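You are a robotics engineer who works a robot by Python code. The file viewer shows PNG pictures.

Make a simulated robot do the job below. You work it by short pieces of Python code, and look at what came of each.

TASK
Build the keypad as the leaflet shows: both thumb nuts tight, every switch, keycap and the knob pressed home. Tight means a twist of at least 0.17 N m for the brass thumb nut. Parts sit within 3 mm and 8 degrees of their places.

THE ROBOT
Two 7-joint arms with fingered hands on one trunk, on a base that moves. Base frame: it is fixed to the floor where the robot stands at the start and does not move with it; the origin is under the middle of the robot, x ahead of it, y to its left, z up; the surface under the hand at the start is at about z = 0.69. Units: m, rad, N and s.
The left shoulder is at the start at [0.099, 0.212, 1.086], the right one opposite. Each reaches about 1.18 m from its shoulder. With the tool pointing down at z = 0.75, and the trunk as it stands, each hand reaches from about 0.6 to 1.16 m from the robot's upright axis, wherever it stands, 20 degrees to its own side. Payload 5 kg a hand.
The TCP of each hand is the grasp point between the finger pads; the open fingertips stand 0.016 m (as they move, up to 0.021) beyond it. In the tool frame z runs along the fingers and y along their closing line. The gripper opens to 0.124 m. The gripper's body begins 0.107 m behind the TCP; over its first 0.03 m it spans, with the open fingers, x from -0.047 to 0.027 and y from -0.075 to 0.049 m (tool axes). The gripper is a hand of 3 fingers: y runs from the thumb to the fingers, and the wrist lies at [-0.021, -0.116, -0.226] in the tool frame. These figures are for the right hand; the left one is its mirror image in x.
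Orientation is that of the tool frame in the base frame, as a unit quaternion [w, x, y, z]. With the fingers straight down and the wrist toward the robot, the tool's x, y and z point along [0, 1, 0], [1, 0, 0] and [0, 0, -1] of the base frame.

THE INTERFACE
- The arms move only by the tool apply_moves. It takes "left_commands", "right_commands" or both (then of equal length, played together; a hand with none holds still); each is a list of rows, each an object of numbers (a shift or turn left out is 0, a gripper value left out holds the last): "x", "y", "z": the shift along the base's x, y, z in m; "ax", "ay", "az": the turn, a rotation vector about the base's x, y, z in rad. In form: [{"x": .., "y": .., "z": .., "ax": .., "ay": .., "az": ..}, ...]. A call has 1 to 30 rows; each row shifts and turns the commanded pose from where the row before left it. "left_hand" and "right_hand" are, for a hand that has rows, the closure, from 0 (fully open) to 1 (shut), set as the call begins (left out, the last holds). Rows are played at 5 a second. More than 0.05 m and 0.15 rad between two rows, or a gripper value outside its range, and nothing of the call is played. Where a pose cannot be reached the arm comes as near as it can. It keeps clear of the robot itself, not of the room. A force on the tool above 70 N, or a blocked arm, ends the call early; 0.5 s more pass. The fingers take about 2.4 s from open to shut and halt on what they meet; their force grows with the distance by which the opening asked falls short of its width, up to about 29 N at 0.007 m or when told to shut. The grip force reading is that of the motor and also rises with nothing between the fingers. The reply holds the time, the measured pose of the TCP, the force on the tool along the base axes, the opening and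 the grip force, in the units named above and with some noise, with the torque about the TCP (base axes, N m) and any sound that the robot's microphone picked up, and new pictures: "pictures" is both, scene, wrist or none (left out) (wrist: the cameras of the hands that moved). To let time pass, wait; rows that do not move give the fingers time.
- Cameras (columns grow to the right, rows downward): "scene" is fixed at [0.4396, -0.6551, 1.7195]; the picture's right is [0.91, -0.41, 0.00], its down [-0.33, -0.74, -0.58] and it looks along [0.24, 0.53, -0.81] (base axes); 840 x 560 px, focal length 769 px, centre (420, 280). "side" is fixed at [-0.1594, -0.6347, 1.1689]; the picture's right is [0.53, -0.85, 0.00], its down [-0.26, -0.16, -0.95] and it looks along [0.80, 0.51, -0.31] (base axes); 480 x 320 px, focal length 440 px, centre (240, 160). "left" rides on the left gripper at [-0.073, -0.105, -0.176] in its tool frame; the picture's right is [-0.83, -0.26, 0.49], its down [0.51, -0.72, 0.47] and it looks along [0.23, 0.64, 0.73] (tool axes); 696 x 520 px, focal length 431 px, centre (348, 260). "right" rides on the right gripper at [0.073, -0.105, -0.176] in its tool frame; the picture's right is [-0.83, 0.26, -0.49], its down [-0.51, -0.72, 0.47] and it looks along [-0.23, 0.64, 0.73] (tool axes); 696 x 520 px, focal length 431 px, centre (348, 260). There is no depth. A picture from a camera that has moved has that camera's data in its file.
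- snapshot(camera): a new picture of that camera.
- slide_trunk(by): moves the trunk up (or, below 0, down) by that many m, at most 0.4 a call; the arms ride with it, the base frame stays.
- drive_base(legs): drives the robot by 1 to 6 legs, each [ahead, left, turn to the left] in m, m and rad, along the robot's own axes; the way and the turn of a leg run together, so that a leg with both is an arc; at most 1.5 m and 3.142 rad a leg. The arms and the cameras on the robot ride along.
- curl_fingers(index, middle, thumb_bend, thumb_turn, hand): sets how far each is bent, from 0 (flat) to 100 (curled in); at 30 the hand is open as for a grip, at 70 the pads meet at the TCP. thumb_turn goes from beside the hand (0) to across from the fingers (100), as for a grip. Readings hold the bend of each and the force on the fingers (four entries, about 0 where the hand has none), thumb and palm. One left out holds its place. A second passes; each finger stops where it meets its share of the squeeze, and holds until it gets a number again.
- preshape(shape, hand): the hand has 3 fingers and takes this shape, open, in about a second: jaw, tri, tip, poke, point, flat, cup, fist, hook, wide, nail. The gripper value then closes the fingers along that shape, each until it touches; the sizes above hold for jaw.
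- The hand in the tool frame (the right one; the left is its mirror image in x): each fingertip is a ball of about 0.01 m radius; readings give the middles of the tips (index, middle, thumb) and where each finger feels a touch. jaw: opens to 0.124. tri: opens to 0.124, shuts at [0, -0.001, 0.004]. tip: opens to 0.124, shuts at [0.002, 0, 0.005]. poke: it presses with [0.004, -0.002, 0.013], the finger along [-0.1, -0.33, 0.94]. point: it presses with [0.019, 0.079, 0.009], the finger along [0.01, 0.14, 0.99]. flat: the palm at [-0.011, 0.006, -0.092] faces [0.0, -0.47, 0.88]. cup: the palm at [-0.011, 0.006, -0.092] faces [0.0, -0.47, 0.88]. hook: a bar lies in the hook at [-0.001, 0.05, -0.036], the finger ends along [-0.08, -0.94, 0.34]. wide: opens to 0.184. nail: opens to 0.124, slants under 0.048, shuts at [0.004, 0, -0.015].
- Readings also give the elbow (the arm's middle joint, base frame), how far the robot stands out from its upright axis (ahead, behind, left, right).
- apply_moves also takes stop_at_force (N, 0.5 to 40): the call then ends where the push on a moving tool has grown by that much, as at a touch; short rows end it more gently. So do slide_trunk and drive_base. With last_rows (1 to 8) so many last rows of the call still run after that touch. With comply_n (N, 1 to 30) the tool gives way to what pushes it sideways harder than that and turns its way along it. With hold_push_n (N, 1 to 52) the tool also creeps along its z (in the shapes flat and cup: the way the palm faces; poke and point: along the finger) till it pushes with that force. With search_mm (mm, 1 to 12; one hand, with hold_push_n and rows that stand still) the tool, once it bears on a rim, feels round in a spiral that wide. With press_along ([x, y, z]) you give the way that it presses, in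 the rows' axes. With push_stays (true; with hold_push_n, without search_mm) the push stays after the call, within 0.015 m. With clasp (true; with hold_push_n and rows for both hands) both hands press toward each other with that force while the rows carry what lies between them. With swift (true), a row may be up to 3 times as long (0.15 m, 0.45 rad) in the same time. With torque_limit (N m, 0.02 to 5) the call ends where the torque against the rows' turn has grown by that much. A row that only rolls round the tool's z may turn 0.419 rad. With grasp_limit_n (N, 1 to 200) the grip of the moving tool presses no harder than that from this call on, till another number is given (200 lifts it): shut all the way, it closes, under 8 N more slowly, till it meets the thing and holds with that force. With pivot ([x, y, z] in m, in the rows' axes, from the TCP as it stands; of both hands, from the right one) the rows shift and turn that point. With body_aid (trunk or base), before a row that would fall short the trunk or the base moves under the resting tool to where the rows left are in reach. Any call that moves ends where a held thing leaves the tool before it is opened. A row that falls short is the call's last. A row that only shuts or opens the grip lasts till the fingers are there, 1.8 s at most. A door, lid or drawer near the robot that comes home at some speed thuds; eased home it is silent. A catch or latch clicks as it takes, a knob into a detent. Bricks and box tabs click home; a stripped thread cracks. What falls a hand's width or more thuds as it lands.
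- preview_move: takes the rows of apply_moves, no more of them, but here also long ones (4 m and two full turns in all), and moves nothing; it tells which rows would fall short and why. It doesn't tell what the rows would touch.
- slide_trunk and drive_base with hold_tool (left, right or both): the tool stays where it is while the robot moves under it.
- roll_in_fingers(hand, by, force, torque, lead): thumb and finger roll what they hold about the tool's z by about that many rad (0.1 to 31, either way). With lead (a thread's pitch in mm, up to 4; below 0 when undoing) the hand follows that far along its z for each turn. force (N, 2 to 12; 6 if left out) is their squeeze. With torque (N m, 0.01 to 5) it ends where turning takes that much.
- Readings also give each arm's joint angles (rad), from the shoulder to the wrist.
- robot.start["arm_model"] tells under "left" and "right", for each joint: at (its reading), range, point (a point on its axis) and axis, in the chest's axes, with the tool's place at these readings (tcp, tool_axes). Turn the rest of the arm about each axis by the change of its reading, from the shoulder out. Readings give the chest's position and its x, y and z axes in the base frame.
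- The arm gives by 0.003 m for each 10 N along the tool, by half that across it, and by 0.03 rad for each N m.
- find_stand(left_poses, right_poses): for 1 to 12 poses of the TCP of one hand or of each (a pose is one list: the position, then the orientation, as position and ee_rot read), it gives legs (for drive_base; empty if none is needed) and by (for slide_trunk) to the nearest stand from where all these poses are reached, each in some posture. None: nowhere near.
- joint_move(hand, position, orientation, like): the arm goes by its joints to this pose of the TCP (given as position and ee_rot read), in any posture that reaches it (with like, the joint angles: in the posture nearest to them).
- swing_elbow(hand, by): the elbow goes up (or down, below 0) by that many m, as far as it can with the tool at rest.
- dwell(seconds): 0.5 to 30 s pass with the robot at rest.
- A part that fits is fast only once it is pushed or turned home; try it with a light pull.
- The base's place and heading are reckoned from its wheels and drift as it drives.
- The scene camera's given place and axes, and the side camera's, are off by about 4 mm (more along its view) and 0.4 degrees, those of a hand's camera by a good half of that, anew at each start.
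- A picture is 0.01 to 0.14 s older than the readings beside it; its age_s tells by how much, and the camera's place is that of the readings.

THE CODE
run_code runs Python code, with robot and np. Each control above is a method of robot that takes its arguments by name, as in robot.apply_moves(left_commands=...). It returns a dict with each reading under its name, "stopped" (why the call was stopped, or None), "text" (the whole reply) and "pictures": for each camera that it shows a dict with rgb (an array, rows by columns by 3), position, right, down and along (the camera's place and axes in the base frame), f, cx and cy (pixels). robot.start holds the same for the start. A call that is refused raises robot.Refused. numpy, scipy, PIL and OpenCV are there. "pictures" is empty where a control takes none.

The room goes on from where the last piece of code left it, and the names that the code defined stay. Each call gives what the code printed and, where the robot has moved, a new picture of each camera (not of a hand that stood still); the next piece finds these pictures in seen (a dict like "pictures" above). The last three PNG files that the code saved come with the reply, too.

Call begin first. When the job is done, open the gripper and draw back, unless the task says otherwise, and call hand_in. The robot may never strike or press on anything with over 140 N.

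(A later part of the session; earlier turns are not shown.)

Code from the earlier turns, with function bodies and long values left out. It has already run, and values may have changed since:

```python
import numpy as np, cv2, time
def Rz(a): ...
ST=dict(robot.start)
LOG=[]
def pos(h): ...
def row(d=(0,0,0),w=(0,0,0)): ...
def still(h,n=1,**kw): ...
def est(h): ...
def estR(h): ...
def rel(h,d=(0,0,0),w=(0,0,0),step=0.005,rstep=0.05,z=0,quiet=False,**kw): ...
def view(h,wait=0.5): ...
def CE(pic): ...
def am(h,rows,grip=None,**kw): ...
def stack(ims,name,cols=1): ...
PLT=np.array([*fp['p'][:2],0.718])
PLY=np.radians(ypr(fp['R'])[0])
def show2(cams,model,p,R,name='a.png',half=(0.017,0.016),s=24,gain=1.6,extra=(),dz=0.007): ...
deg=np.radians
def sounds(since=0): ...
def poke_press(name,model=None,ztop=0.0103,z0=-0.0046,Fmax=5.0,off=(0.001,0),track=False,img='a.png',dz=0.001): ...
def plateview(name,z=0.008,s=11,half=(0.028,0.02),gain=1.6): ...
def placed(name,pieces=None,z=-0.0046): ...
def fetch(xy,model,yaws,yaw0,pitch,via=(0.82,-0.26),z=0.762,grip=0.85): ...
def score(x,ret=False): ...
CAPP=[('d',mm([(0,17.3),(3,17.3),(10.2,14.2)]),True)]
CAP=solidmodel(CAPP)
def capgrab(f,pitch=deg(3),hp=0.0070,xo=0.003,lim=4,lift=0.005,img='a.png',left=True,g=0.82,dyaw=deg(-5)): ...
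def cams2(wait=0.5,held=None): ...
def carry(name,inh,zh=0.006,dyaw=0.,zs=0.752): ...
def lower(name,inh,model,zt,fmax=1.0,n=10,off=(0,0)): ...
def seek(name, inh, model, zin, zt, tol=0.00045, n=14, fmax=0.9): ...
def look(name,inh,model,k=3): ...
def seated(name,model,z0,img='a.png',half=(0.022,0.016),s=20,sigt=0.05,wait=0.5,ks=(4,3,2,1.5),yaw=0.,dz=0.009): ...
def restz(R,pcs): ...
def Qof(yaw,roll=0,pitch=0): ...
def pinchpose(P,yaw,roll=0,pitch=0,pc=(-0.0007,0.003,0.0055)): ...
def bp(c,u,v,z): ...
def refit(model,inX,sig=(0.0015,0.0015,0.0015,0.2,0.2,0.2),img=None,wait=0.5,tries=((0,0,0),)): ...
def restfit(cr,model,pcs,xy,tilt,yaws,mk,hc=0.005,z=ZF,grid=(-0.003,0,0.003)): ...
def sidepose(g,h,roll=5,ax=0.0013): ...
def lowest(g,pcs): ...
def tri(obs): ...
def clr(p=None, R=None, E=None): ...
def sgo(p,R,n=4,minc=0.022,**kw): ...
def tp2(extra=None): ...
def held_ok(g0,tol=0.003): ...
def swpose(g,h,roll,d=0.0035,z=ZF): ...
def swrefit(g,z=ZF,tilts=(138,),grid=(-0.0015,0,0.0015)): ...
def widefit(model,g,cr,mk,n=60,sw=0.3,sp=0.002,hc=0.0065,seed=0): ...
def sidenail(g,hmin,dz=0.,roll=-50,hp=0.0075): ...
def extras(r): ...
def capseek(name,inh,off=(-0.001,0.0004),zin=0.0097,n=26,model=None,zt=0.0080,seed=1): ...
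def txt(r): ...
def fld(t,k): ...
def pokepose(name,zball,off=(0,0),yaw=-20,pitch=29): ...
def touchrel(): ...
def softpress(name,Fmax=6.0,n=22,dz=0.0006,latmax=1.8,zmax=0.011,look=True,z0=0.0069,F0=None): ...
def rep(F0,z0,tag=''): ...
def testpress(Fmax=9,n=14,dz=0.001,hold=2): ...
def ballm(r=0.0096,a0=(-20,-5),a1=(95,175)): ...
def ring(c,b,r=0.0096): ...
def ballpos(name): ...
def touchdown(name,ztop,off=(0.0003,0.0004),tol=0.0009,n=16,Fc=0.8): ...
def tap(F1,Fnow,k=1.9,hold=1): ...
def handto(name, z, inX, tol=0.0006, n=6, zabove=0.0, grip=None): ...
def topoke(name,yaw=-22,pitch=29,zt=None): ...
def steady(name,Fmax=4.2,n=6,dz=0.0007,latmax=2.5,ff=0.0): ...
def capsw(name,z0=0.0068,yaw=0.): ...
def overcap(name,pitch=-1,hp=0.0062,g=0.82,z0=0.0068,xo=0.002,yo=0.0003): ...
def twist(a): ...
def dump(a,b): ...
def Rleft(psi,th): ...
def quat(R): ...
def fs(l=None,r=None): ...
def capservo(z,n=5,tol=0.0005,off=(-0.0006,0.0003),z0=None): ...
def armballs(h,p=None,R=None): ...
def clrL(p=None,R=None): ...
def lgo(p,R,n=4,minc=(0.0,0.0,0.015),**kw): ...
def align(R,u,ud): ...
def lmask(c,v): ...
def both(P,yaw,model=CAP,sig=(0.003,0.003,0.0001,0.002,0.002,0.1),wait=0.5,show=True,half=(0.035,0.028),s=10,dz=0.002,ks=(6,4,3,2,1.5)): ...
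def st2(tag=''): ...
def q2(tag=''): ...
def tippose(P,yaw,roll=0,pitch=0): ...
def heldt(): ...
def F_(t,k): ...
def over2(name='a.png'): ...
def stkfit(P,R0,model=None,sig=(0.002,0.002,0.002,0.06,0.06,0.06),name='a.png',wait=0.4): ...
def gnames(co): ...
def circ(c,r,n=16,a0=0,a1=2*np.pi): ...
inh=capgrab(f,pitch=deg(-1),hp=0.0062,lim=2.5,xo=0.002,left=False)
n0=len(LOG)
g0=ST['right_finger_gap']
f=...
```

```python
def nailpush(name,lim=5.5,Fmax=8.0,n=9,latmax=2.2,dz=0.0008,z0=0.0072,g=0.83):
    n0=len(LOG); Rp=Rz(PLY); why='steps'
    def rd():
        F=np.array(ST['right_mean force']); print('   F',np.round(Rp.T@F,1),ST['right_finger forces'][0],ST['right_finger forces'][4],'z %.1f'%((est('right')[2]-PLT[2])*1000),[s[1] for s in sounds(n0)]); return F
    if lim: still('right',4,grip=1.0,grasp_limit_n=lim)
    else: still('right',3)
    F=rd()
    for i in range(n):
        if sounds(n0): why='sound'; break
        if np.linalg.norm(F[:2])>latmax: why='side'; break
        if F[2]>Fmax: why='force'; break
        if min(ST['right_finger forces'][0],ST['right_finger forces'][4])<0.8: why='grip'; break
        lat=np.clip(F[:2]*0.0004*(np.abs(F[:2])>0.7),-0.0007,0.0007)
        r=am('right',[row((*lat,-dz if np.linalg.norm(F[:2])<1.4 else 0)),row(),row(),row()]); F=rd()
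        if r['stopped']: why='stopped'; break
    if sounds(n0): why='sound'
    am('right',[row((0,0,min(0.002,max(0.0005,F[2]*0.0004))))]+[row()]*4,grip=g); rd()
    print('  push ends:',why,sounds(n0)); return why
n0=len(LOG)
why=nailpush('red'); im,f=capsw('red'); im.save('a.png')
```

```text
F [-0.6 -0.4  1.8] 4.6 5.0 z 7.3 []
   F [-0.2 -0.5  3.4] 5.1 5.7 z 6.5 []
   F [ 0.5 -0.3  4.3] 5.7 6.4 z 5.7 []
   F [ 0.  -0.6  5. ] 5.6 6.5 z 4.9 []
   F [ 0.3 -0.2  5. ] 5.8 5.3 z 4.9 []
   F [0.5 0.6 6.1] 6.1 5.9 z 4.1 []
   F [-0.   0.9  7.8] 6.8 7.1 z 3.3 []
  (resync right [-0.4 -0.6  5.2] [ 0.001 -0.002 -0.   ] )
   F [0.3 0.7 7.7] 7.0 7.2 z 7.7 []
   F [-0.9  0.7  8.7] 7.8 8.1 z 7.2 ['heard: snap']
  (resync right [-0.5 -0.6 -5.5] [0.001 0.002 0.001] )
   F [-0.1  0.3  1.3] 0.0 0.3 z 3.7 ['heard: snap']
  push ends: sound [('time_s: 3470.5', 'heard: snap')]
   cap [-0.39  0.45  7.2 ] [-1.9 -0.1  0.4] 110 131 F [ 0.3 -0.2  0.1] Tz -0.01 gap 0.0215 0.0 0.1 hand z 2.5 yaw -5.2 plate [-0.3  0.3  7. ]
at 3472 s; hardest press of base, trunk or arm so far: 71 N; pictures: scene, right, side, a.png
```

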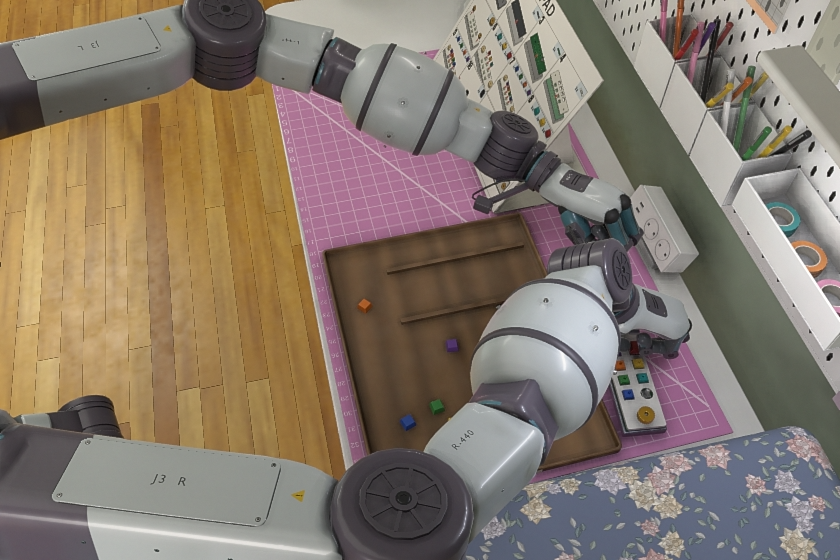

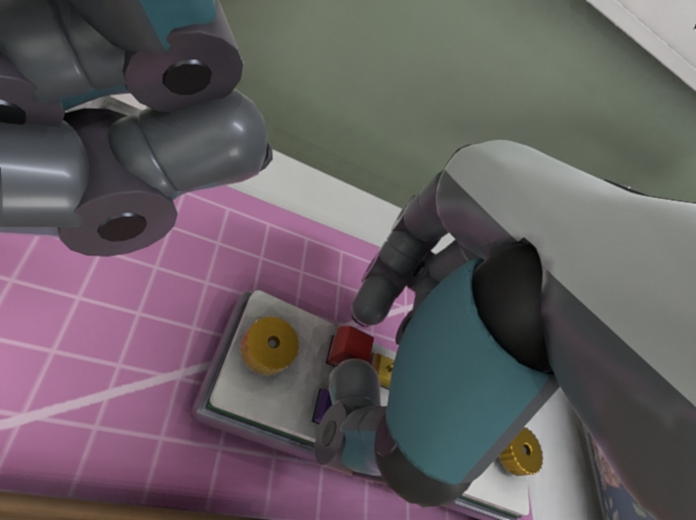

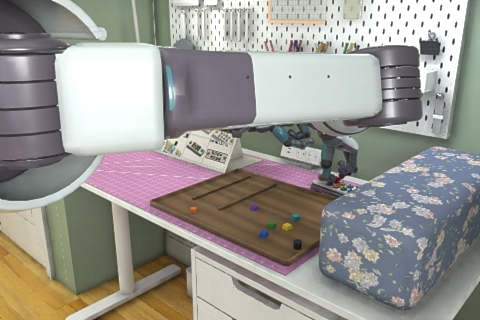

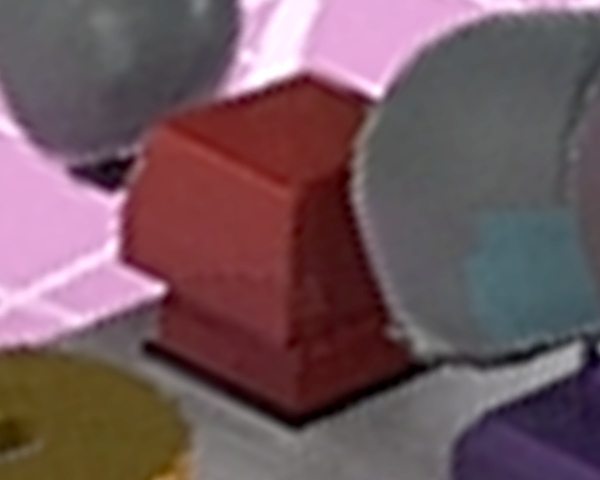

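```python
rel('right',(0,0,0.03),step=0.003,quiet=True); placed('red',CAPP,0.0068); print(sounds(n0))
def nailpush(name,lim=5.5,Fmax=11.0,n=13,latmax=2.2,g=0.83):
    n0=len(LOG); Rp=Rz(PLY); why='steps'
    def rd():
        F=np.array(ST['right_mean force']); print('   F',np.round(Rp.T@F,1),ST['right_finger forces'][0],ST['right_finger forces'][4],'z %.1f'%((pos('right')[2]-PLT[2])*1000),[s[1] for s in sounds(n0)]); return F
    if lim: still('right',4,grip=1.0,grasp_limit_n=lim)
    else: still('right',3)
    F=rd()
    for i in range(n):
        if sounds(n0): why='sound'; break
        if np.linalg.norm(F[:2])>latmax: why='side'; break
        if F[2]>Fmax: why='force'; break
        if min(ST['right_finger forces'][0],ST['right_finger forces'][4])<0.8: why='grip'; break
        lat=np.clip(F[:2]*0.0004*(np.abs(F[:2])>0.7),-0.0007,0.0007)
        r=am('right',[row((*lat,-0.001 if np.linalg.norm(F[:2])<1.4 else 0)),row(),row(),row()]); F=rd()
        if r['stopped']: why='stopped'; break
    if sounds(n0): why='sound'
    for i in range(4):
        if F[2]<1.5: break
        am('right',[row((0,0,min(0.003,max(0.001,F[2]*0.00036)))),row(),row(),row()]); F=rd()
    still('right',5,grip=g); rd()
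    print('  push ends:',why,sounds(n0)); return why
n0=len(LOG)
f=fetch((0.680,-0.238),CAP,[-27,-17,-7],deg(-22),deg(-1),grip=0.82); print(clr())
```

```text
[('time_s: 3470.5', 'heard: snap')]
R t=3481.1 p=[ 0.6807 -0.243   0.7606] est=[ 0.68   -0.243   0.7613] F=[0.1, -0.2, 0.9] T=[0.01, 0.01, 0.02] gap=0.0217 gf=0.1 elz=1.09
  part [ 0.6811 -0.2385  0.6962] yaw -16.1 inl 91 98
(np.float64(0.095), np.float64(0.219), np.float64(0.431), array([ 0.567, -0.221,  0.989]))
at 3482 s; hardest press of base, trunk or arm so far: 71 N; pictures: scene, right, side
```

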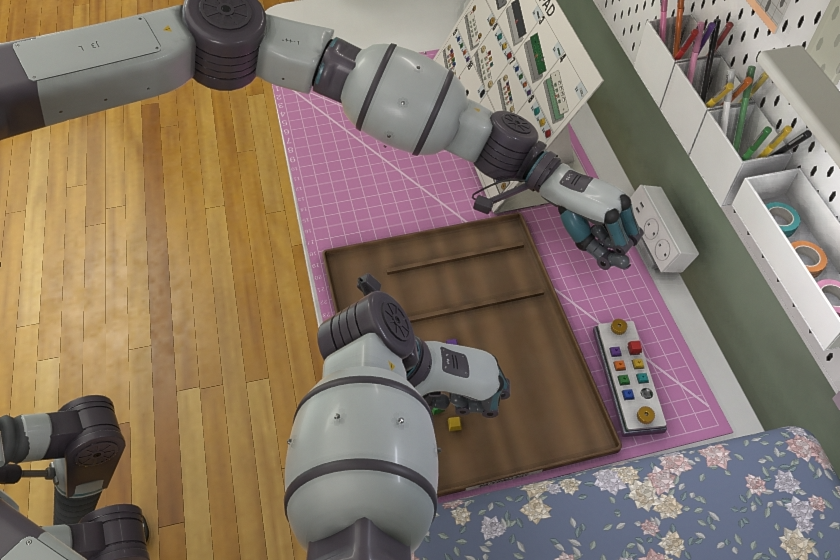

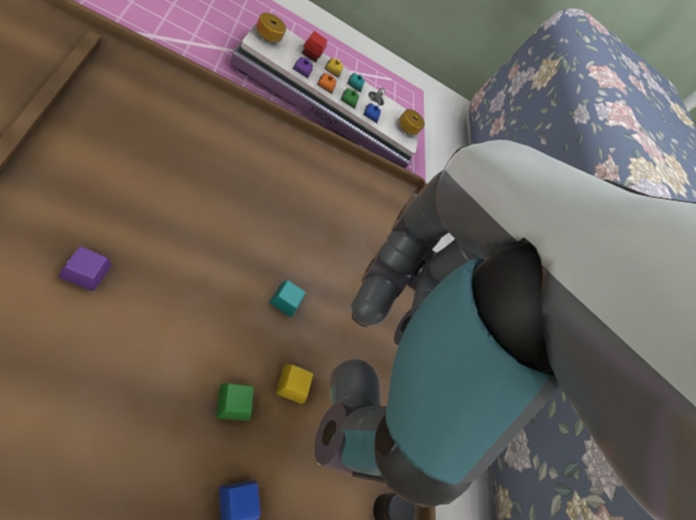

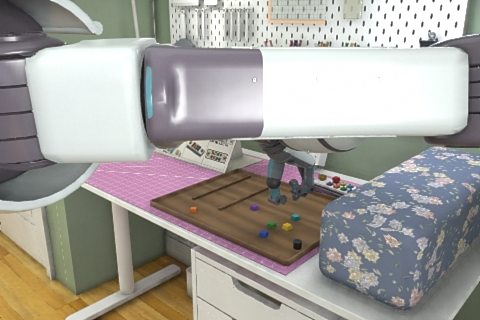

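```python
n0=len(LOG)
c=clr(est('right')-[0,0,0.065],estR('right'),np.array(ST['right_elbow'])-[0,0,0.045]); print(c)
inh=capgrab(f,pitch=deg(-1),hp=0.0062,lim=2.5,xo=0.002,left=False,img='b.png'); print(sounds(n0),clr())
def capcarry(name,inh,**kw):
    g0=ST['right_finger_gap']; rel('right',(0,0,0.03),step=0.005,quiet=True)
    if not held_ok(g0): return None
    carry(name,inh,zh=0.0175,zs=0.757); print(clr())
    if not held_ok(g0): return None
    f=capseek(name,inh,**kw); stack(plateview(name,0.010,14,(0.028,0.018)),'a.png',2); return f
if inh and np.abs(inh['p']-[-0.0007,0.002,-0.0008]).max()<0.0025: f=capcarry('yellow',inh,off=(-0.0007,0.0004))
print(sounds(n0))
```

```text
(np.float64(0.037), np.float64(0.154), np.float64(0.435), array([ 0.567, -0.221,  0.924]))
  part [ 0.682  -0.2385  0.6962] yaw -17.0 inl 60 64
  part [ 0.6825 -0.2387  0.6962] yaw -16.9 inl 49 63
R t=3487.0 p=[ 0.6833 -0.24    0.6948] est=[ 0.6825 -0.2406  0.6964] F=[0.4, -0.5, -0.2] T=[0.02, 0.0, -0.01] gap=0.0224 gf=0.0 elz=1.07
R t=3490.9 p=[ 0.6833 -0.2401  0.6952] est=[ 0.6826 -0.2405  0.6962] F=[0.6, -0.5, 1.3] T=[-0.01, 0.0, 0.0] gap=0.0104 gf=2.1 elz=1.07 |left_mean force: [0.05, 0.03, -0.02] |right_mean force: [-0.08, 0.0, 0.42] |right_touch: [[-0.0013, 0.0064, -0.0062], None, [-0.0012, -0.0092, -0.0065]] |hardest press of base, trunk or arm so far: 71 N |stops so far: 1
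  tips [[0.0044, 0.015, -0.0145], [-0.0123, -0.0037, -0.0619], [0.0028, -0.0173, -0.0178]] forces [2.3, 0.1, 0.1, 0.0, 2.4, 0.0] gap 0.0104 gf 2.1
  tips [[0.0044, 0.015, -0.0145], [-0.0123, -0.0037, -0.0619], [0.0028, -0.0173, -0.0178]] forces [2.4, 0.0, 0.0, 0.0, 2.3, 0.1] gap 0.0104 gf 2.3
  in hand [-0.7  2.2 -0. ] yaw 5.1 tilt [-0.2 -0.1] inl 47 58
[] (np.float64(0.048), np.float64(0.159), np.float64(0.431), array([ 0.571, -0.218,  0.929]))
   gap 0.0104 2.4 2.3 held
R t=3504.1 p=[ 0.968  -0.273   0.7353] est=[ 0.9683 -0.2733  0.7354] F=[0.3, -0.7, -0.2] T=[0.0, -0.02, -0.01] gap=0.0104 gf=2.8 elz=1.07 eR=[-0.001, -0.001, -0.001] |right_touch: [[-0.0014, 0.007, -0.0054], None, [-0.0014, -0.009, -0.0062]] |hardest press of base, trunk or arm so far: 71 N |stops so far: 1
(np.float64(0.091), np.float64(0.194), np.float64(0.143), array([ 0.857, -0.248,  0.964]))
   gap 0.0104 2.1 2.1 held
   seen [ 0.91 -0.99 18.62] [-1.5  0.5  1.2] 100 112 F [ 0.  -0.3 -0.1] 0.0104 2.0 2.1
   seen [-0.48 -0.38 17.04] [-0.6  1.7  0.9] 103 113 F [0.5 0.3 0.2] 0.0104 2.1 2.2
   seen [-0.46  0.64 15.21] [-0.7  1.4  0.3] 107 115 F [ 0.1  0.  -0.4] 0.0104 2.2 2.2
   seen [-0.54  0.66 14.27] [-0.5  1.6  0.1] 100 110 F [ 0.2 -0.3  0.2] 0.0104 2.0 2.1
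   seen [-0.71 -0.23 13.21] [-0.7  1.6  0.2] 102 112 F [-0.1 -0.1  0.2] 0.0104 2.1 2.1
   seen [-0.59  0.74 13.16] [-0.5  1.8  0.1] 105 113 F [ 0.2  0.1 -0. ] 0.0104 2.1 2.2
   seen [-1.6   0.83 13.14] [-0.5  1.8  0.3] 107 114 F [ 0.   0.  -0.3] 0.0104 2.0 2.1
   seen [-0.62  0.76 13.11] [-0.6  1.8  0.2] 105 112 F [-0.  -0.1  0.1] 0.0104 2.1 2.1
   seen [-0.66 -0.16 11.98] [-0.6  1.7  1. ] 103 113 F [-0.2  0.2  0.5] 0.0104 2.0 2.1
   seen [-0.53  0.72 11.79] [-0.4  2.1  1. ] 103 115 F [-0.1  0.3  0.2] 0.0104 2.1 2.1
   seen [-0.53  0.78 10.82] [-0.2  1.6  1.4] 100 114 F [-0.2  0.3  0. ] 0.0104 2.1 2.2
   seen [-0.55  0.75  9.76] [0.5 2.2 1.8] 85 116 F [-0.1 -0.2  0. ] 0.0104 2.2 2.1
   seen [-1.53  0.84 10.01] [0.4 3.2 1.9] 87 115 F [ 0.5 -0.2  0.2] 0.0104 2.6 2.0
   seen [-0.56  0.6   9.79] [1.5 3.8 1.6] 89 114 F [ 0.2 -0.3 -0.3] 0.0104 2.2 2.2
   seen [-0.52  0.77  8.78] [1.2 3.8 1.4] 84 116 F [ 0.3 -0.1  0.1] 0.0104 2.0 2.0
   seen [-0.48  0.81  7.69] [2.  2.2 1.7] 92 125 F [-0.1  0.1  0. ] 0.0104 2.1 2.0
   seen [-0.87  1.05  7.28] [0.2 1.1 0.8] 89 116 F [ 0.6 -0.4  0. ] 0.0105 2.4 2.0
   seen [-0.87  1.12  7.16] [0.6 0.4 1.9] 97 120 F [ 0.5 -0.   1.7] 0.0108 3.4 2.6
  seek ends: down
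[]
at 3523 s; hardest press of base, trunk or arm so far: 71 N; pictures: scene, right, left, side, b.png, a.png
```

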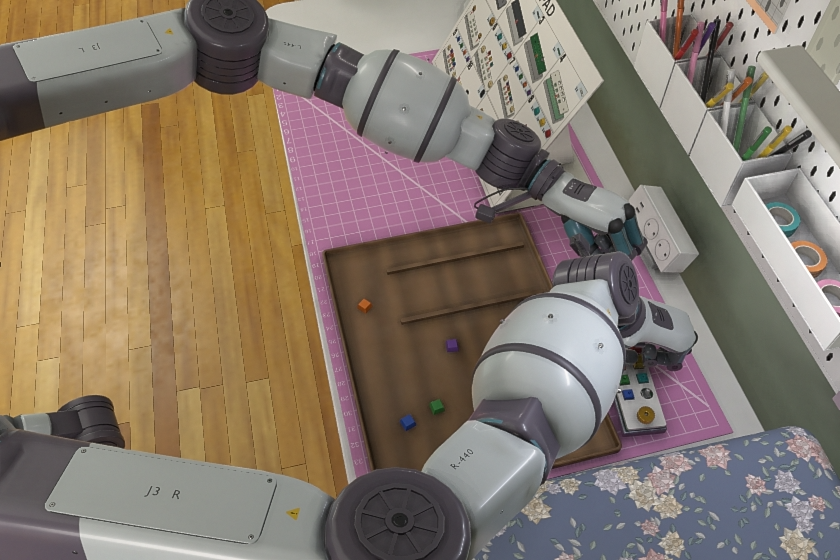

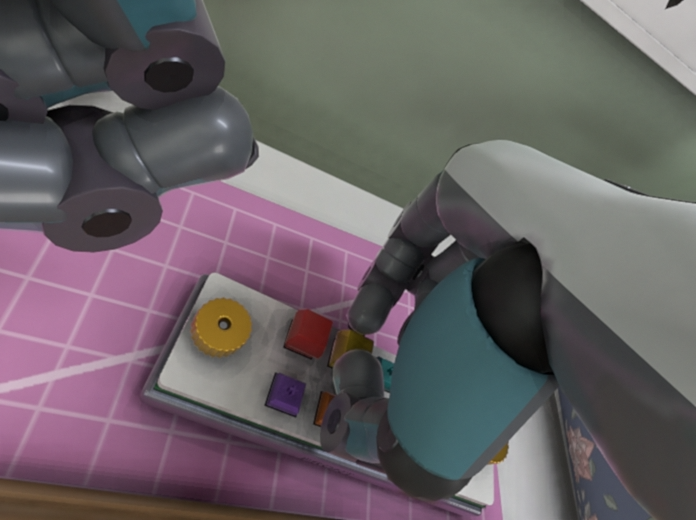

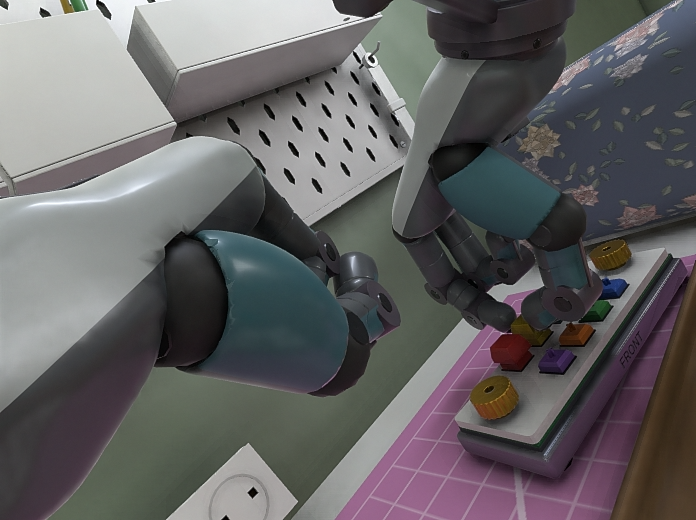

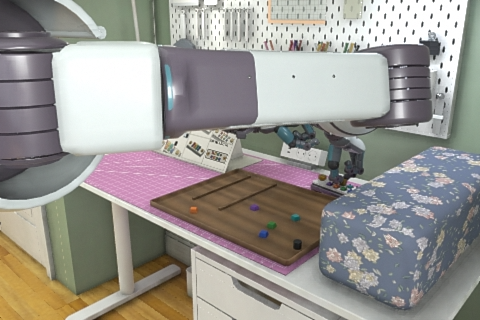

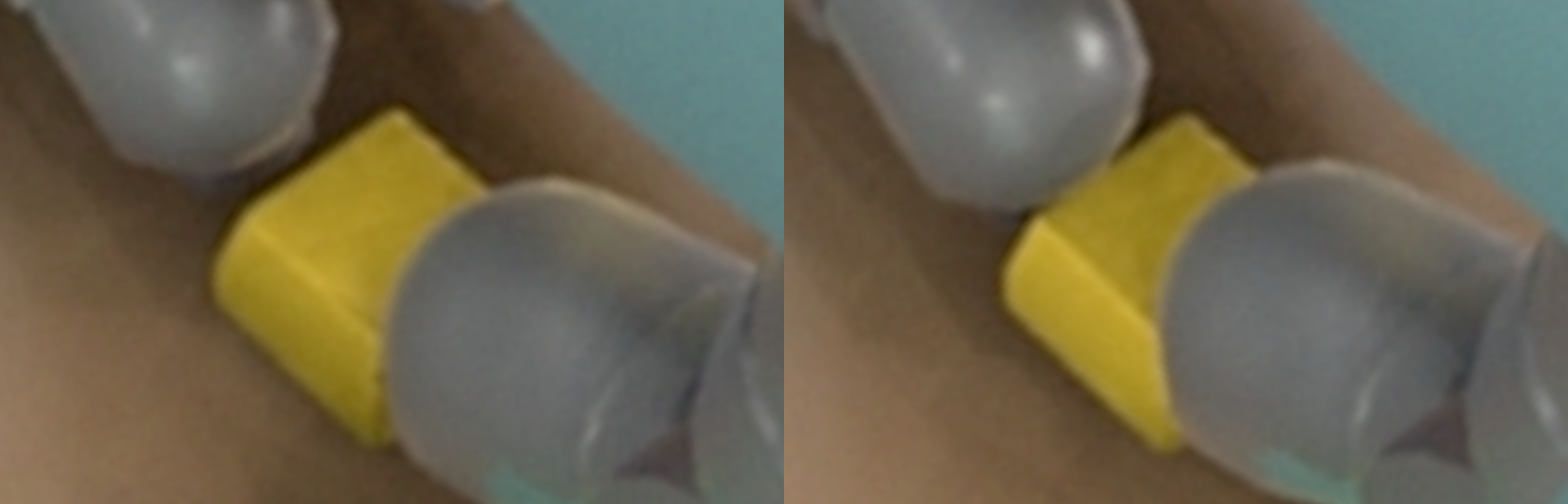

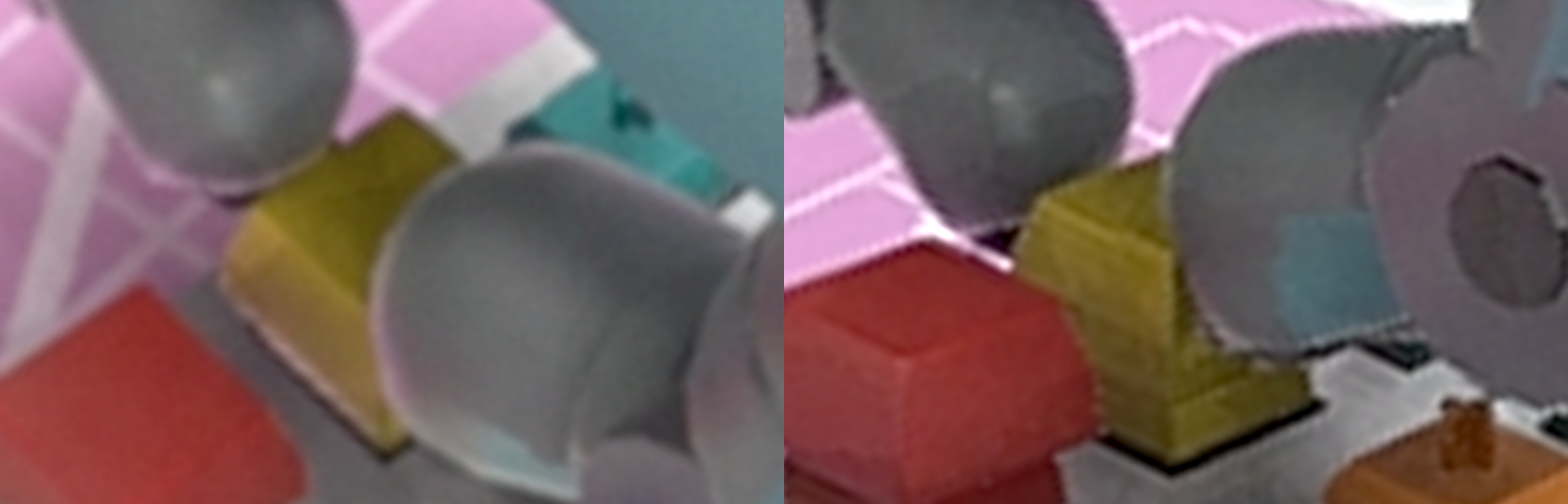

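```python
n0=len(LOG)
why=nailpush('yellow'); im,f=capsw('yellow'); im.save('a.png'); print(sounds(n0))
```

```text
F [ 0.5 -0.7  1.8] 5.2 5.1 z 6.6 []
   F [ 0.3 -0.7  3.8] 5.7 5.8 z 6.5 []
   F [0.8 0.7 5. ] 6.4 6.2 z 6.3 []
   F [-1.4 -0.4  7. ] 5.7 8.2 z 6.1 []
   F [0.  0.2 6.6] 6.7 7.3 z 6.1 []
   F [0.8 0.9 7.5] 8.3 8.0 z 6.0 []
   F [-1.4  0.4  9.2] 7.7 9.6 z 5.7 ['heard: snap']
   F [-1.6  1.3  6.1] 6.3 7.9 z 6.5 ['heard: snap']
   F [ 0.1 -0.4  3.9] 6.5 6.1 z 6.7 ['heard: snap']
   F [0.9 1.2 1.5] 6.1 5.0 z 6.9 ['heard: snap']
   F [-0.2  0.9 -0.6] 4.0 4.2 z 7.6 ['heard: snap']
   F [-0.1 -0.1 -0.3] 0.0 0.0 z 7.9 ['heard: snap']
  push ends: sound [('time_s: 3529.6', 'heard: snap')]
   cap [-0.69  0.51  7.41] [1.  1.8 2.1] 100 138 F [-0.   0.1 -0.2] Tz 0.0 gap 0.0205 0.0 0.0 hand z 6.4 yaw -4.9 plate [-0.4  0.5  6.3]
[('time_s: 3529.6', 'heard: snap')]
at 3536 s; hardest press of base, trunk or arm so far: 71 N; pictures: scene, right, side, a.png
```

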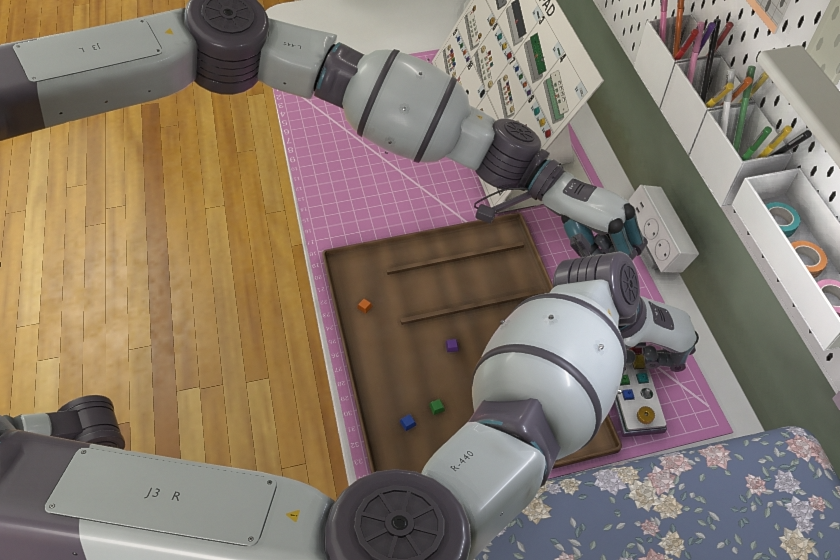

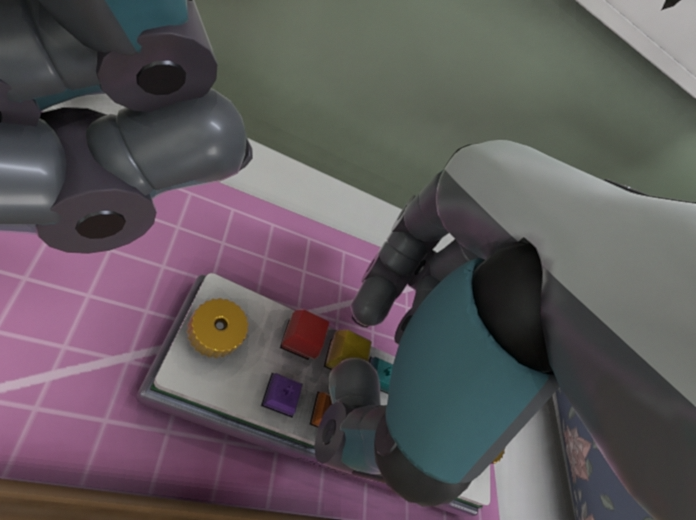

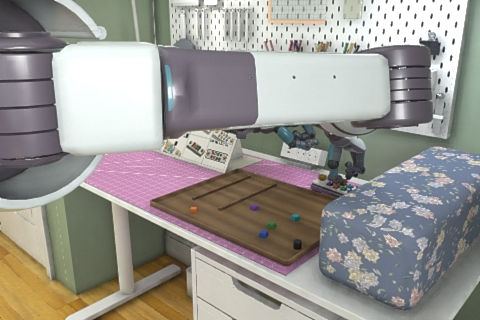

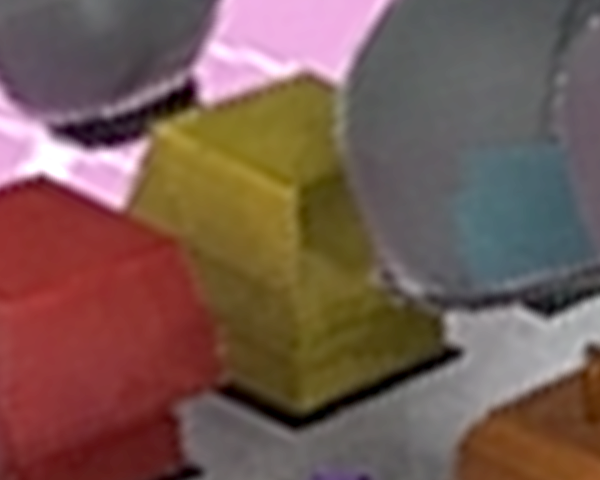

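```python
rel('right',(0,0,0.03),step=0.003,quiet=True); placed('yellow',CAPP,0.0068); n0=len(LOG)
f=fetch((0.734,-0.233),CAP,[-37,-27,-17],deg(-32),deg(-1),grip=0.82)
c=clr(est('right')-[0,0,0.065],estR('right'),np.array(ST['right_elbow'])-[0,0,0.045]); print(c)
inh=None
if c[0]>0.02 and f['inl']>0.6*f['n']:
    inh=capgrab(f,pitch=deg(-1),hp=0.0062,lim=2.5,xo=0.002,left=False,img='b.png'); print(sounds(n0),clr())
if inh and np.abs(inh['p']-[-0.0007,0.002,-0.0008]).max()<0.0025: f=capcarry('teal',inh,off=(-0.0006,0.0004))
print(sounds(n0))
```

```text
R t=3543.6 p=[ 0.7324 -0.2402  0.761 ] est=[ 0.733  -0.2391  0.7613] F=[0.8, -0.8, -0.4] T=[0.0, -0.01, -0.02] gap=0.0205 gf=0.0 elz=1.09
  part [ 0.7364 -0.233   0.6962] yaw -27.0 inl 89 98
(np.float64(0.045), np.float64(0.154), np.float64(0.381), array([ 0.627, -0.198,  0.924]))
  part [ 0.7364 -0.2337  0.6962] yaw -27.2 inl 50 60
  part [ 0.7372 -0.2343  0.6962] yaw -28.0 inl 49 63
R t=3550.2 p=[ 0.7372 -0.2357  0.6961] est=[ 0.7367 -0.2361  0.6967] F=[-0.1, 0.1, 0.0] T=[0.01, -0.03, 0.0] gap=0.0218 gf=0.0 elz=1.06
R t=3554.3 p=[ 0.7358 -0.2352  0.6964] est=[ 0.7367 -0.2359  0.6966] F=[0.2, 0.7, 1.5] T=[-0.02, -0.02, -0.03] gap=0.0096 gf=2.7 elz=1.05 |left_mean force: [-0.07, 0.03, -0.02] |right_mean force: [0.0, -0.11, 0.63] |right_touch: [[-0.001, 0.0073, -0.0057], None, [-0.0019, -0.0091, -0.0063]] |hardest press of base, trunk or arm so far: 71 N |stops so far: 1
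  tips [[0.0058, 0.0155, -0.0144], [-0.0131, -0.0045, -0.0617], [0.003, -0.0172, -0.0176]] forces [3.1, 0.1, 0.0, 0.0, 2.8, 0.0] gap 0.0096 gf 2.7
  tips [[0.0058, 0.0155, -0.0144], [-0.0131, -0.0045, -0.0617], [0.003, -0.0172, -0.0176]] forces [2.5, 0.1, 0.1, 0.0, 2.4, 0.0] gap 0.0099 gf 2.6
  in hand [-0.4  2.2 -0.4] yaw 5.8 tilt [-0.2 -0.4] inl 51 59
[] (np.float64(0.056), np.float64(0.159), np.float64(0.379), array([ 0.63 , -0.192,  0.929]))
   gap 0.0091 2.1 2.2 held
R t=3565.8 p=[ 0.9613 -0.2982  0.7356] est=[ 0.9608 -0.2967  0.7358] F=[0.4, 0.6, 0.0] T=[0.03, -0.02, -0.01] gap=0.0090 gf=3.2 elz=1.07 eR=[-0.006, -0.003, -0.001] |right_touch: [[-0.0005, 0.0085, -0.005], None, [-0.0027, -0.0085, -0.0058]] |hardest press of base, trunk or arm so far: 71 N |stops so far: 1
(np.float64(0.08), np.float64(0.193), np.float64(0.147), array([ 0.849, -0.269,  0.963]))
   gap 0.009 2.2 2.3 held
   seen [ 1.99 -2.22 17.08] [-2.7 -0.6 -1.9] 98 122 F [0.2 0.3 0. ] 0.009 2.2 2.3
   seen [-0.5   0.51 16.34] [-0.4  0.4 -1.6] 111 123 F [-0.4  0.1  0.4] 0.009 2.3 2.1
   seen [-1.57  0.74 14.42] [-0.5 -0.3 -1.5] 112 126 F [ 0.  -0.1  0.2] 0.009 2.1 2.2
   seen [-0.77 -0.41 14.47] [-0.9 -0.2 -1.8] 103 117 F [-0.   0.1 -0. ] 0.009 2.1 2.3
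   seen [-0.65  0.99 13.17] [-0.  -0.1 -2.3] 108 120 F [-0.2  0.4  0.2] 0.009 2.2 2.2
   seen [-0.89 -0.02 13.24] [-0.6 -0.3 -2.3] 108 121 F [-0.  -0.4  0.2] 0.009 2.2 2.2
   seen [-0.67  0.85 12.04] [-0.6  1.3 -2.9] 108 128 F [-0.2  0.  -0. ] 0.009 2.2 2.2
   seen [-0.73  0.86 11.08] [-0.8  1.8 -2.9] 104 127 F [-0.2 -0.2  0.1] 0.009 2.2 2.2
   seen [-0.9  -0.11 11.13] [-0.9  1.4 -2.6] 98 120 F [-0.1  0.   0.1] 0.009 2.2 2.1
   seen [-0.93 -0.03 11.19] [-1.   1.2 -2.5] 101 122 F [-0.3  0.1  0.1] 0.009 2.2 2.3
   seen [-0.88 -0.04 11.11] [-1.   1.  -1.9] 94 116 F [-0.4  0.4 -0. ] 0.009 2.2 2.2
   seen [-0.65  0.79 10.05] [-0.2  1.7 -2.2] 75 119 F [-0.5 -0.  -0.4] 0.009 2.2 2.2
   seen [-0.76  1.17  9.26] [-1.9  3.2 -1.8] 72 118 F [0.1 0.  0.3] 0.009 2.2 2.3
   seen [-0.93  1.33  9.34] [-3.3  4.3 -2.8] 77 116 F [-0.  -0.1  0.2] 0.009 2.2 2.2
   seen [-0.81  1.08  8.1 ] [-2.4  3.9 -4.2] 79 122 F [-0.2 -0.2 -0. ] 0.009 2.1 2.1
   seen [-0.67  0.97  7.25] [-1.1  2.5 -3. ] 89 123 F [ 0.2 -0.3  0.2] 0.0091 2.5 2.5
   seen [-0.77  1.11  7.18] [-1.2  4.1 -1.3] 90 118 F [-0.  -1.9  3.9] 0.0092 3.4 3.6
  seek ends: down
[]
at 3584 s; hardest press of base, trunk or arm so far: 71 N; pictures: scene, right, left, side, b.png, a.png
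```

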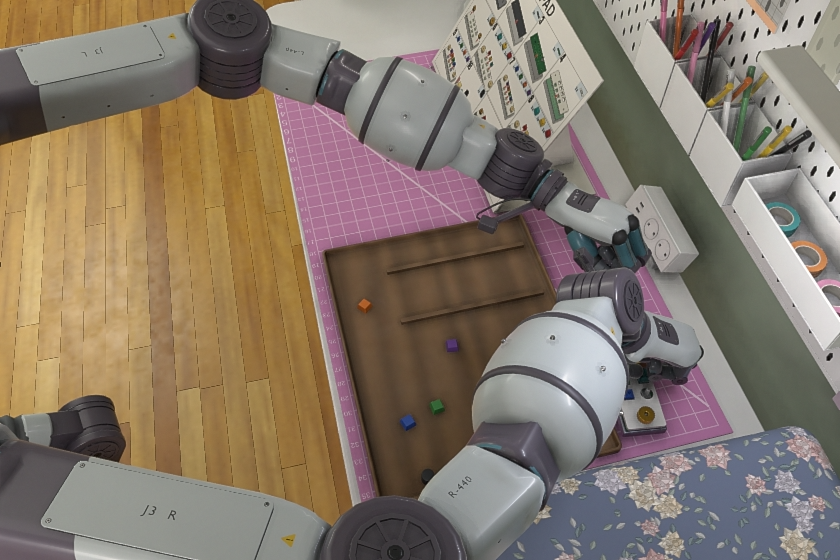

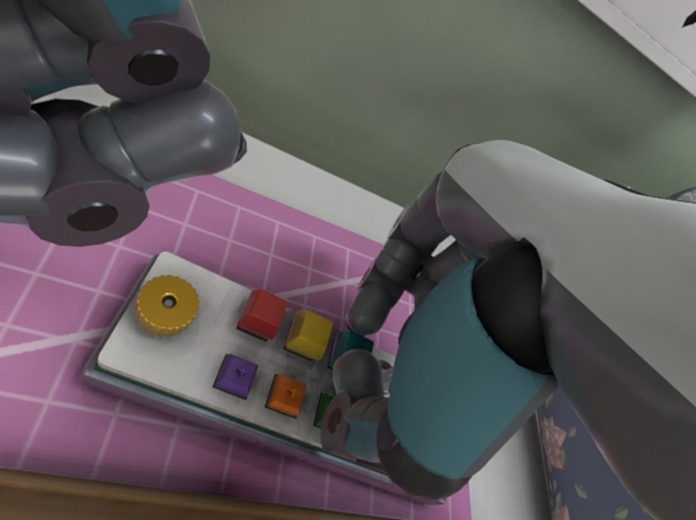

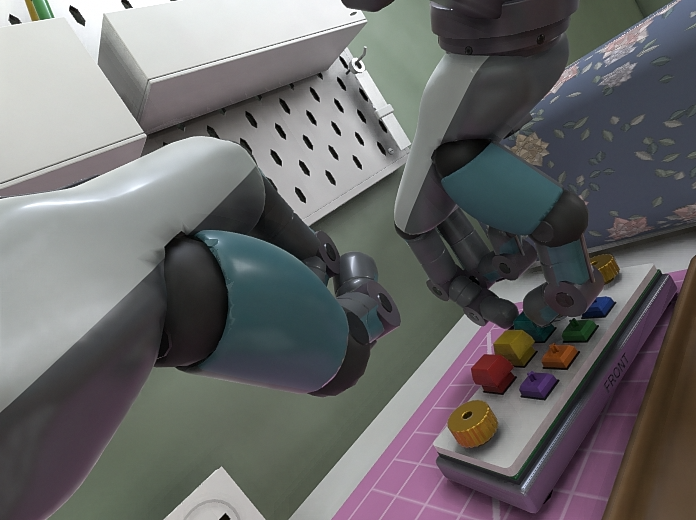

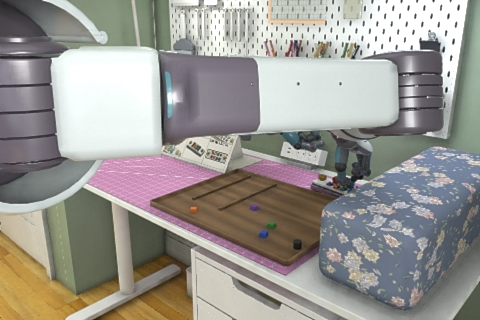

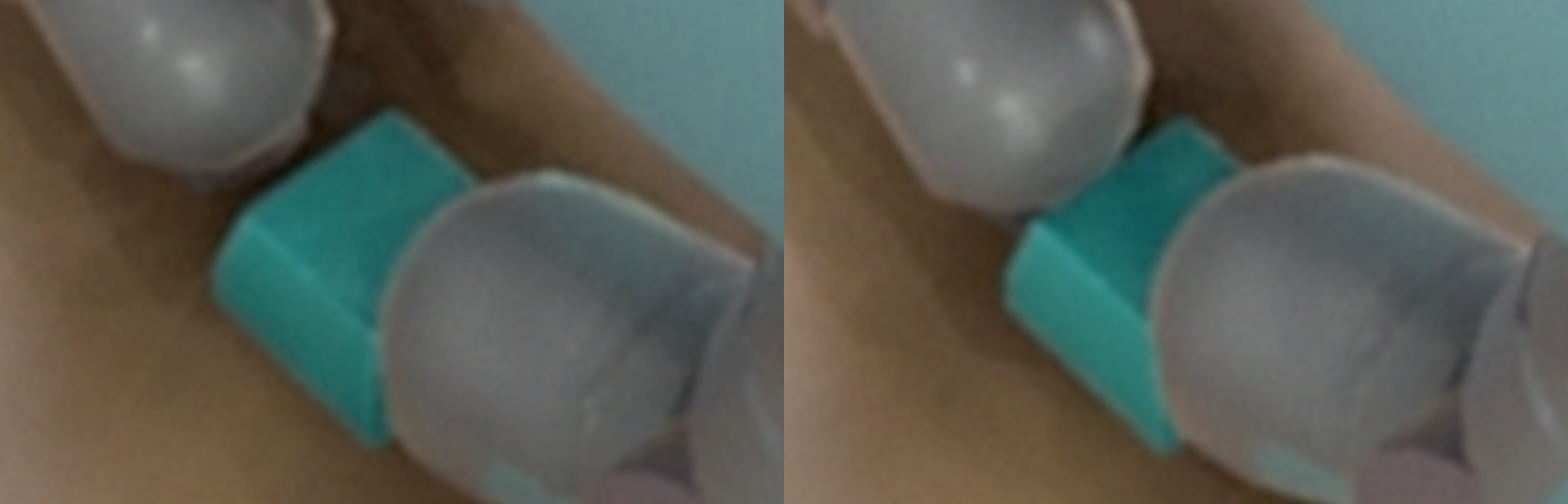

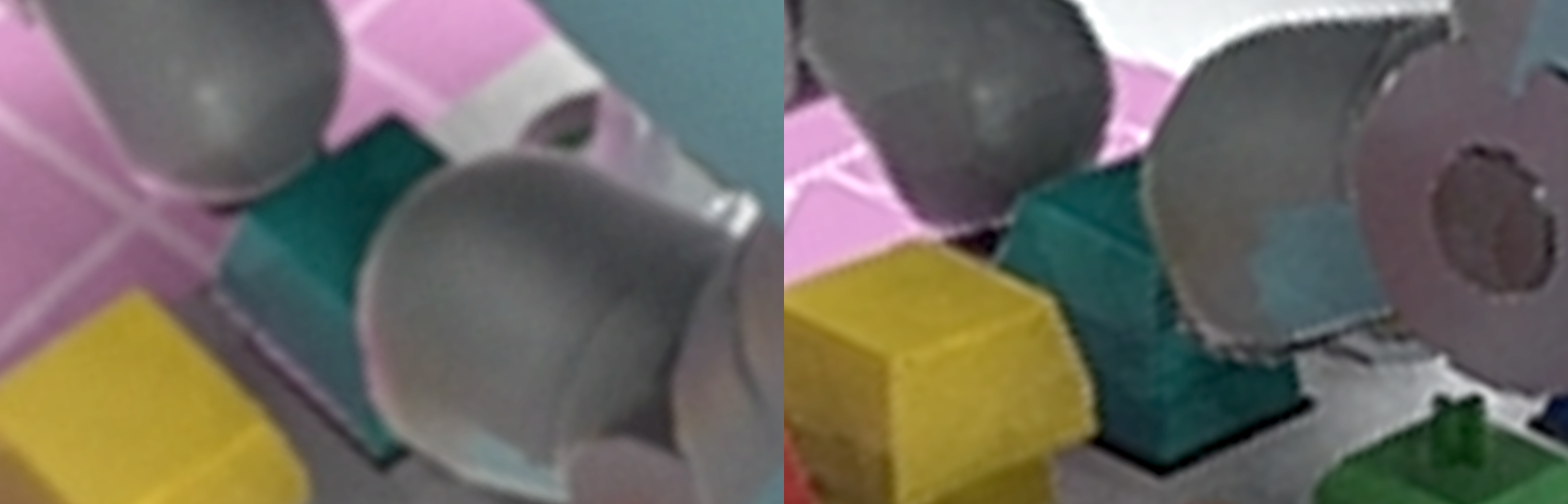

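```python
n0=len(LOG)
am('right',[row(Rz(PLY)@np.array([0,-0.0008,0.0008])),row(),row(),row()]); print(np.round(Rz(PLY).T@ST['right_mean force'],1))
why=nailpush('teal'); im,f=capsw('teal'); im.save('a.png'); print(sounds(n0))
```

```text
[0.5 0.2 2. ]
   F [-0.1  0.6  2.5] 6.1 6.3 z 7.3 []
   F [0.2 1.7 3.4] 6.7 6.6 z 6.0 []
   F [0.6 0.7 3.3] 6.3 6.0 z 6.1 []
   F [-1.4 -0.   4. ] 5.5 7.5 z 6.0 []
   F [-0.1 -0.4  5.4] 7.0 7.4 z 5.9 []
   F [-0.1 -0.2  5.4] 7.0 7.3 z 5.9 []
   F [ 0.1 -0.8  8.2] 8.2 8.5 z 5.6 []
   F [-1.8 -1.  10.6] 7.3 10.0 z 4.7 ['heard: snap']
   F [-0.  -0.5  5.9] 6.7 7.0 z 4.9 ['heard: snap']
   F [-2.5  0.4  2.2] 4.2 7.5 z 7.1 ['heard: snap']
   F [-2.8 -0.  -0.5] 3.2 5.7 z 8.6 ['heard: snap']
   F [-0.6  0.1 -0.3] 0.1 0.0 z 8.9 ['heard: snap']
  push ends: sound [('time_s: 3591.6', 'heard: snap')]
   cap [-0.64  0.58  7.29] [-1.1  2.2  0.4] 91 138 F [-0.1 -0.   0.2] Tz -0.03 gap 0.0215 0.0 0.1 hand z 6.9 yaw -4.8 plate [-0.4  0.5  7.2]
[('time_s: 3591.6', 'heard: snap')]
at 3597 s; hardest press of base, trunk or arm so far: 71 N; pictures: scene, right, side, a.png
```

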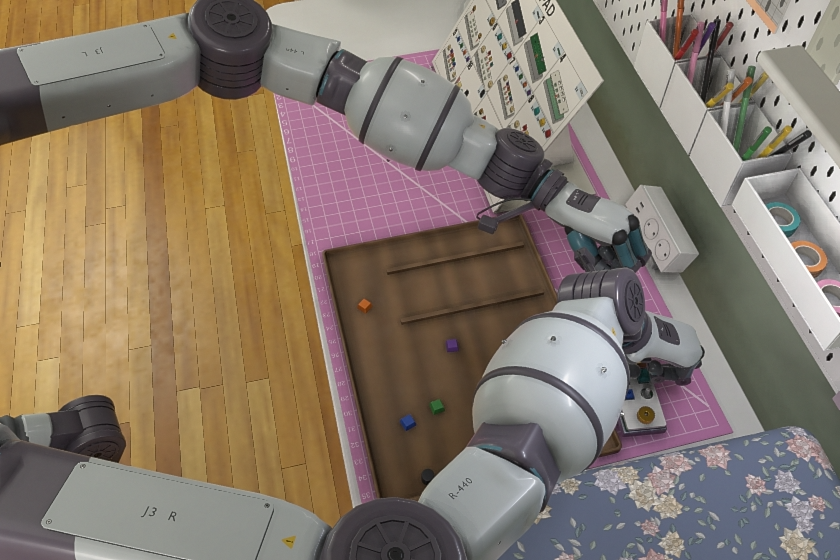

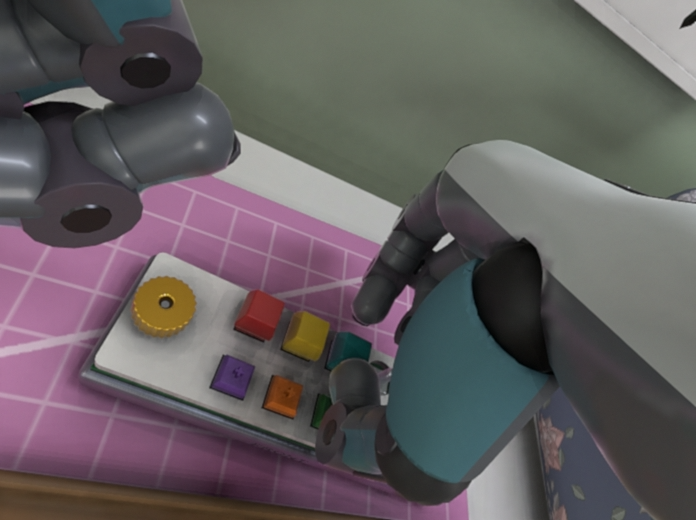

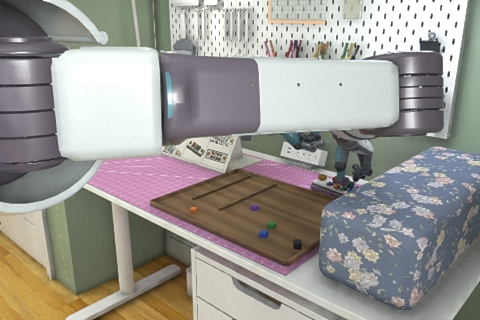

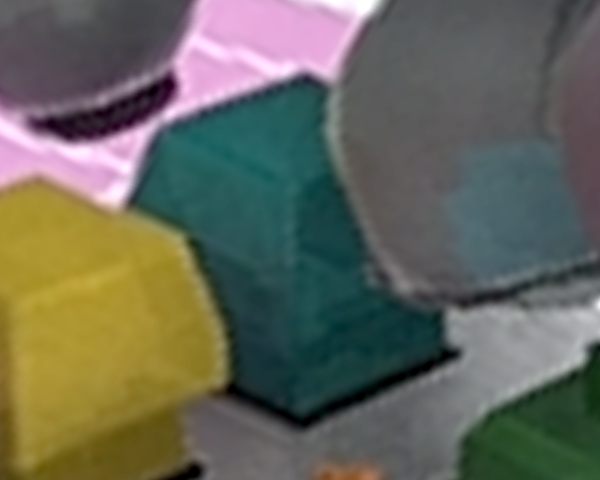

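```python
rel('right',(0,0,0.03),step=0.003,quiet=True); placed('teal',CAPP,0.0068); n0=len(LOG)
f=fetch((0.734,-0.1225),CAP,np.arange(-45,45,10),deg(-20),deg(11),grip=0.82)
print(clr(),clrL())
vr=view('right',0); show2([CE(vr)],CAP,f['p'],f['R'],half=(0.04,0.03),s=10)
```

```text
R t=3605.6 p=[ 0.7343 -0.1284  0.7625] est=[ 0.7339 -0.1279  0.7633] F=[0.4, 0.1, -0.4] T=[0.01, -0.05, 0.02] gap=0.0215 gf=0.0 elz=1.07
  part [ 0.7353 -0.12    0.6962] yaw -15.7 inl 91 98
(np.float64(0.109), np.float64(0.193), np.float64(0.444), array([ 0.579, -0.093,  0.963])) (0.116, -0.014, 0.088, array([0.894, 0.036, 0.884]))
at 3606 s; hardest press of base, trunk or arm so far: 71 N; pictures: scene, right, side, a.png
```

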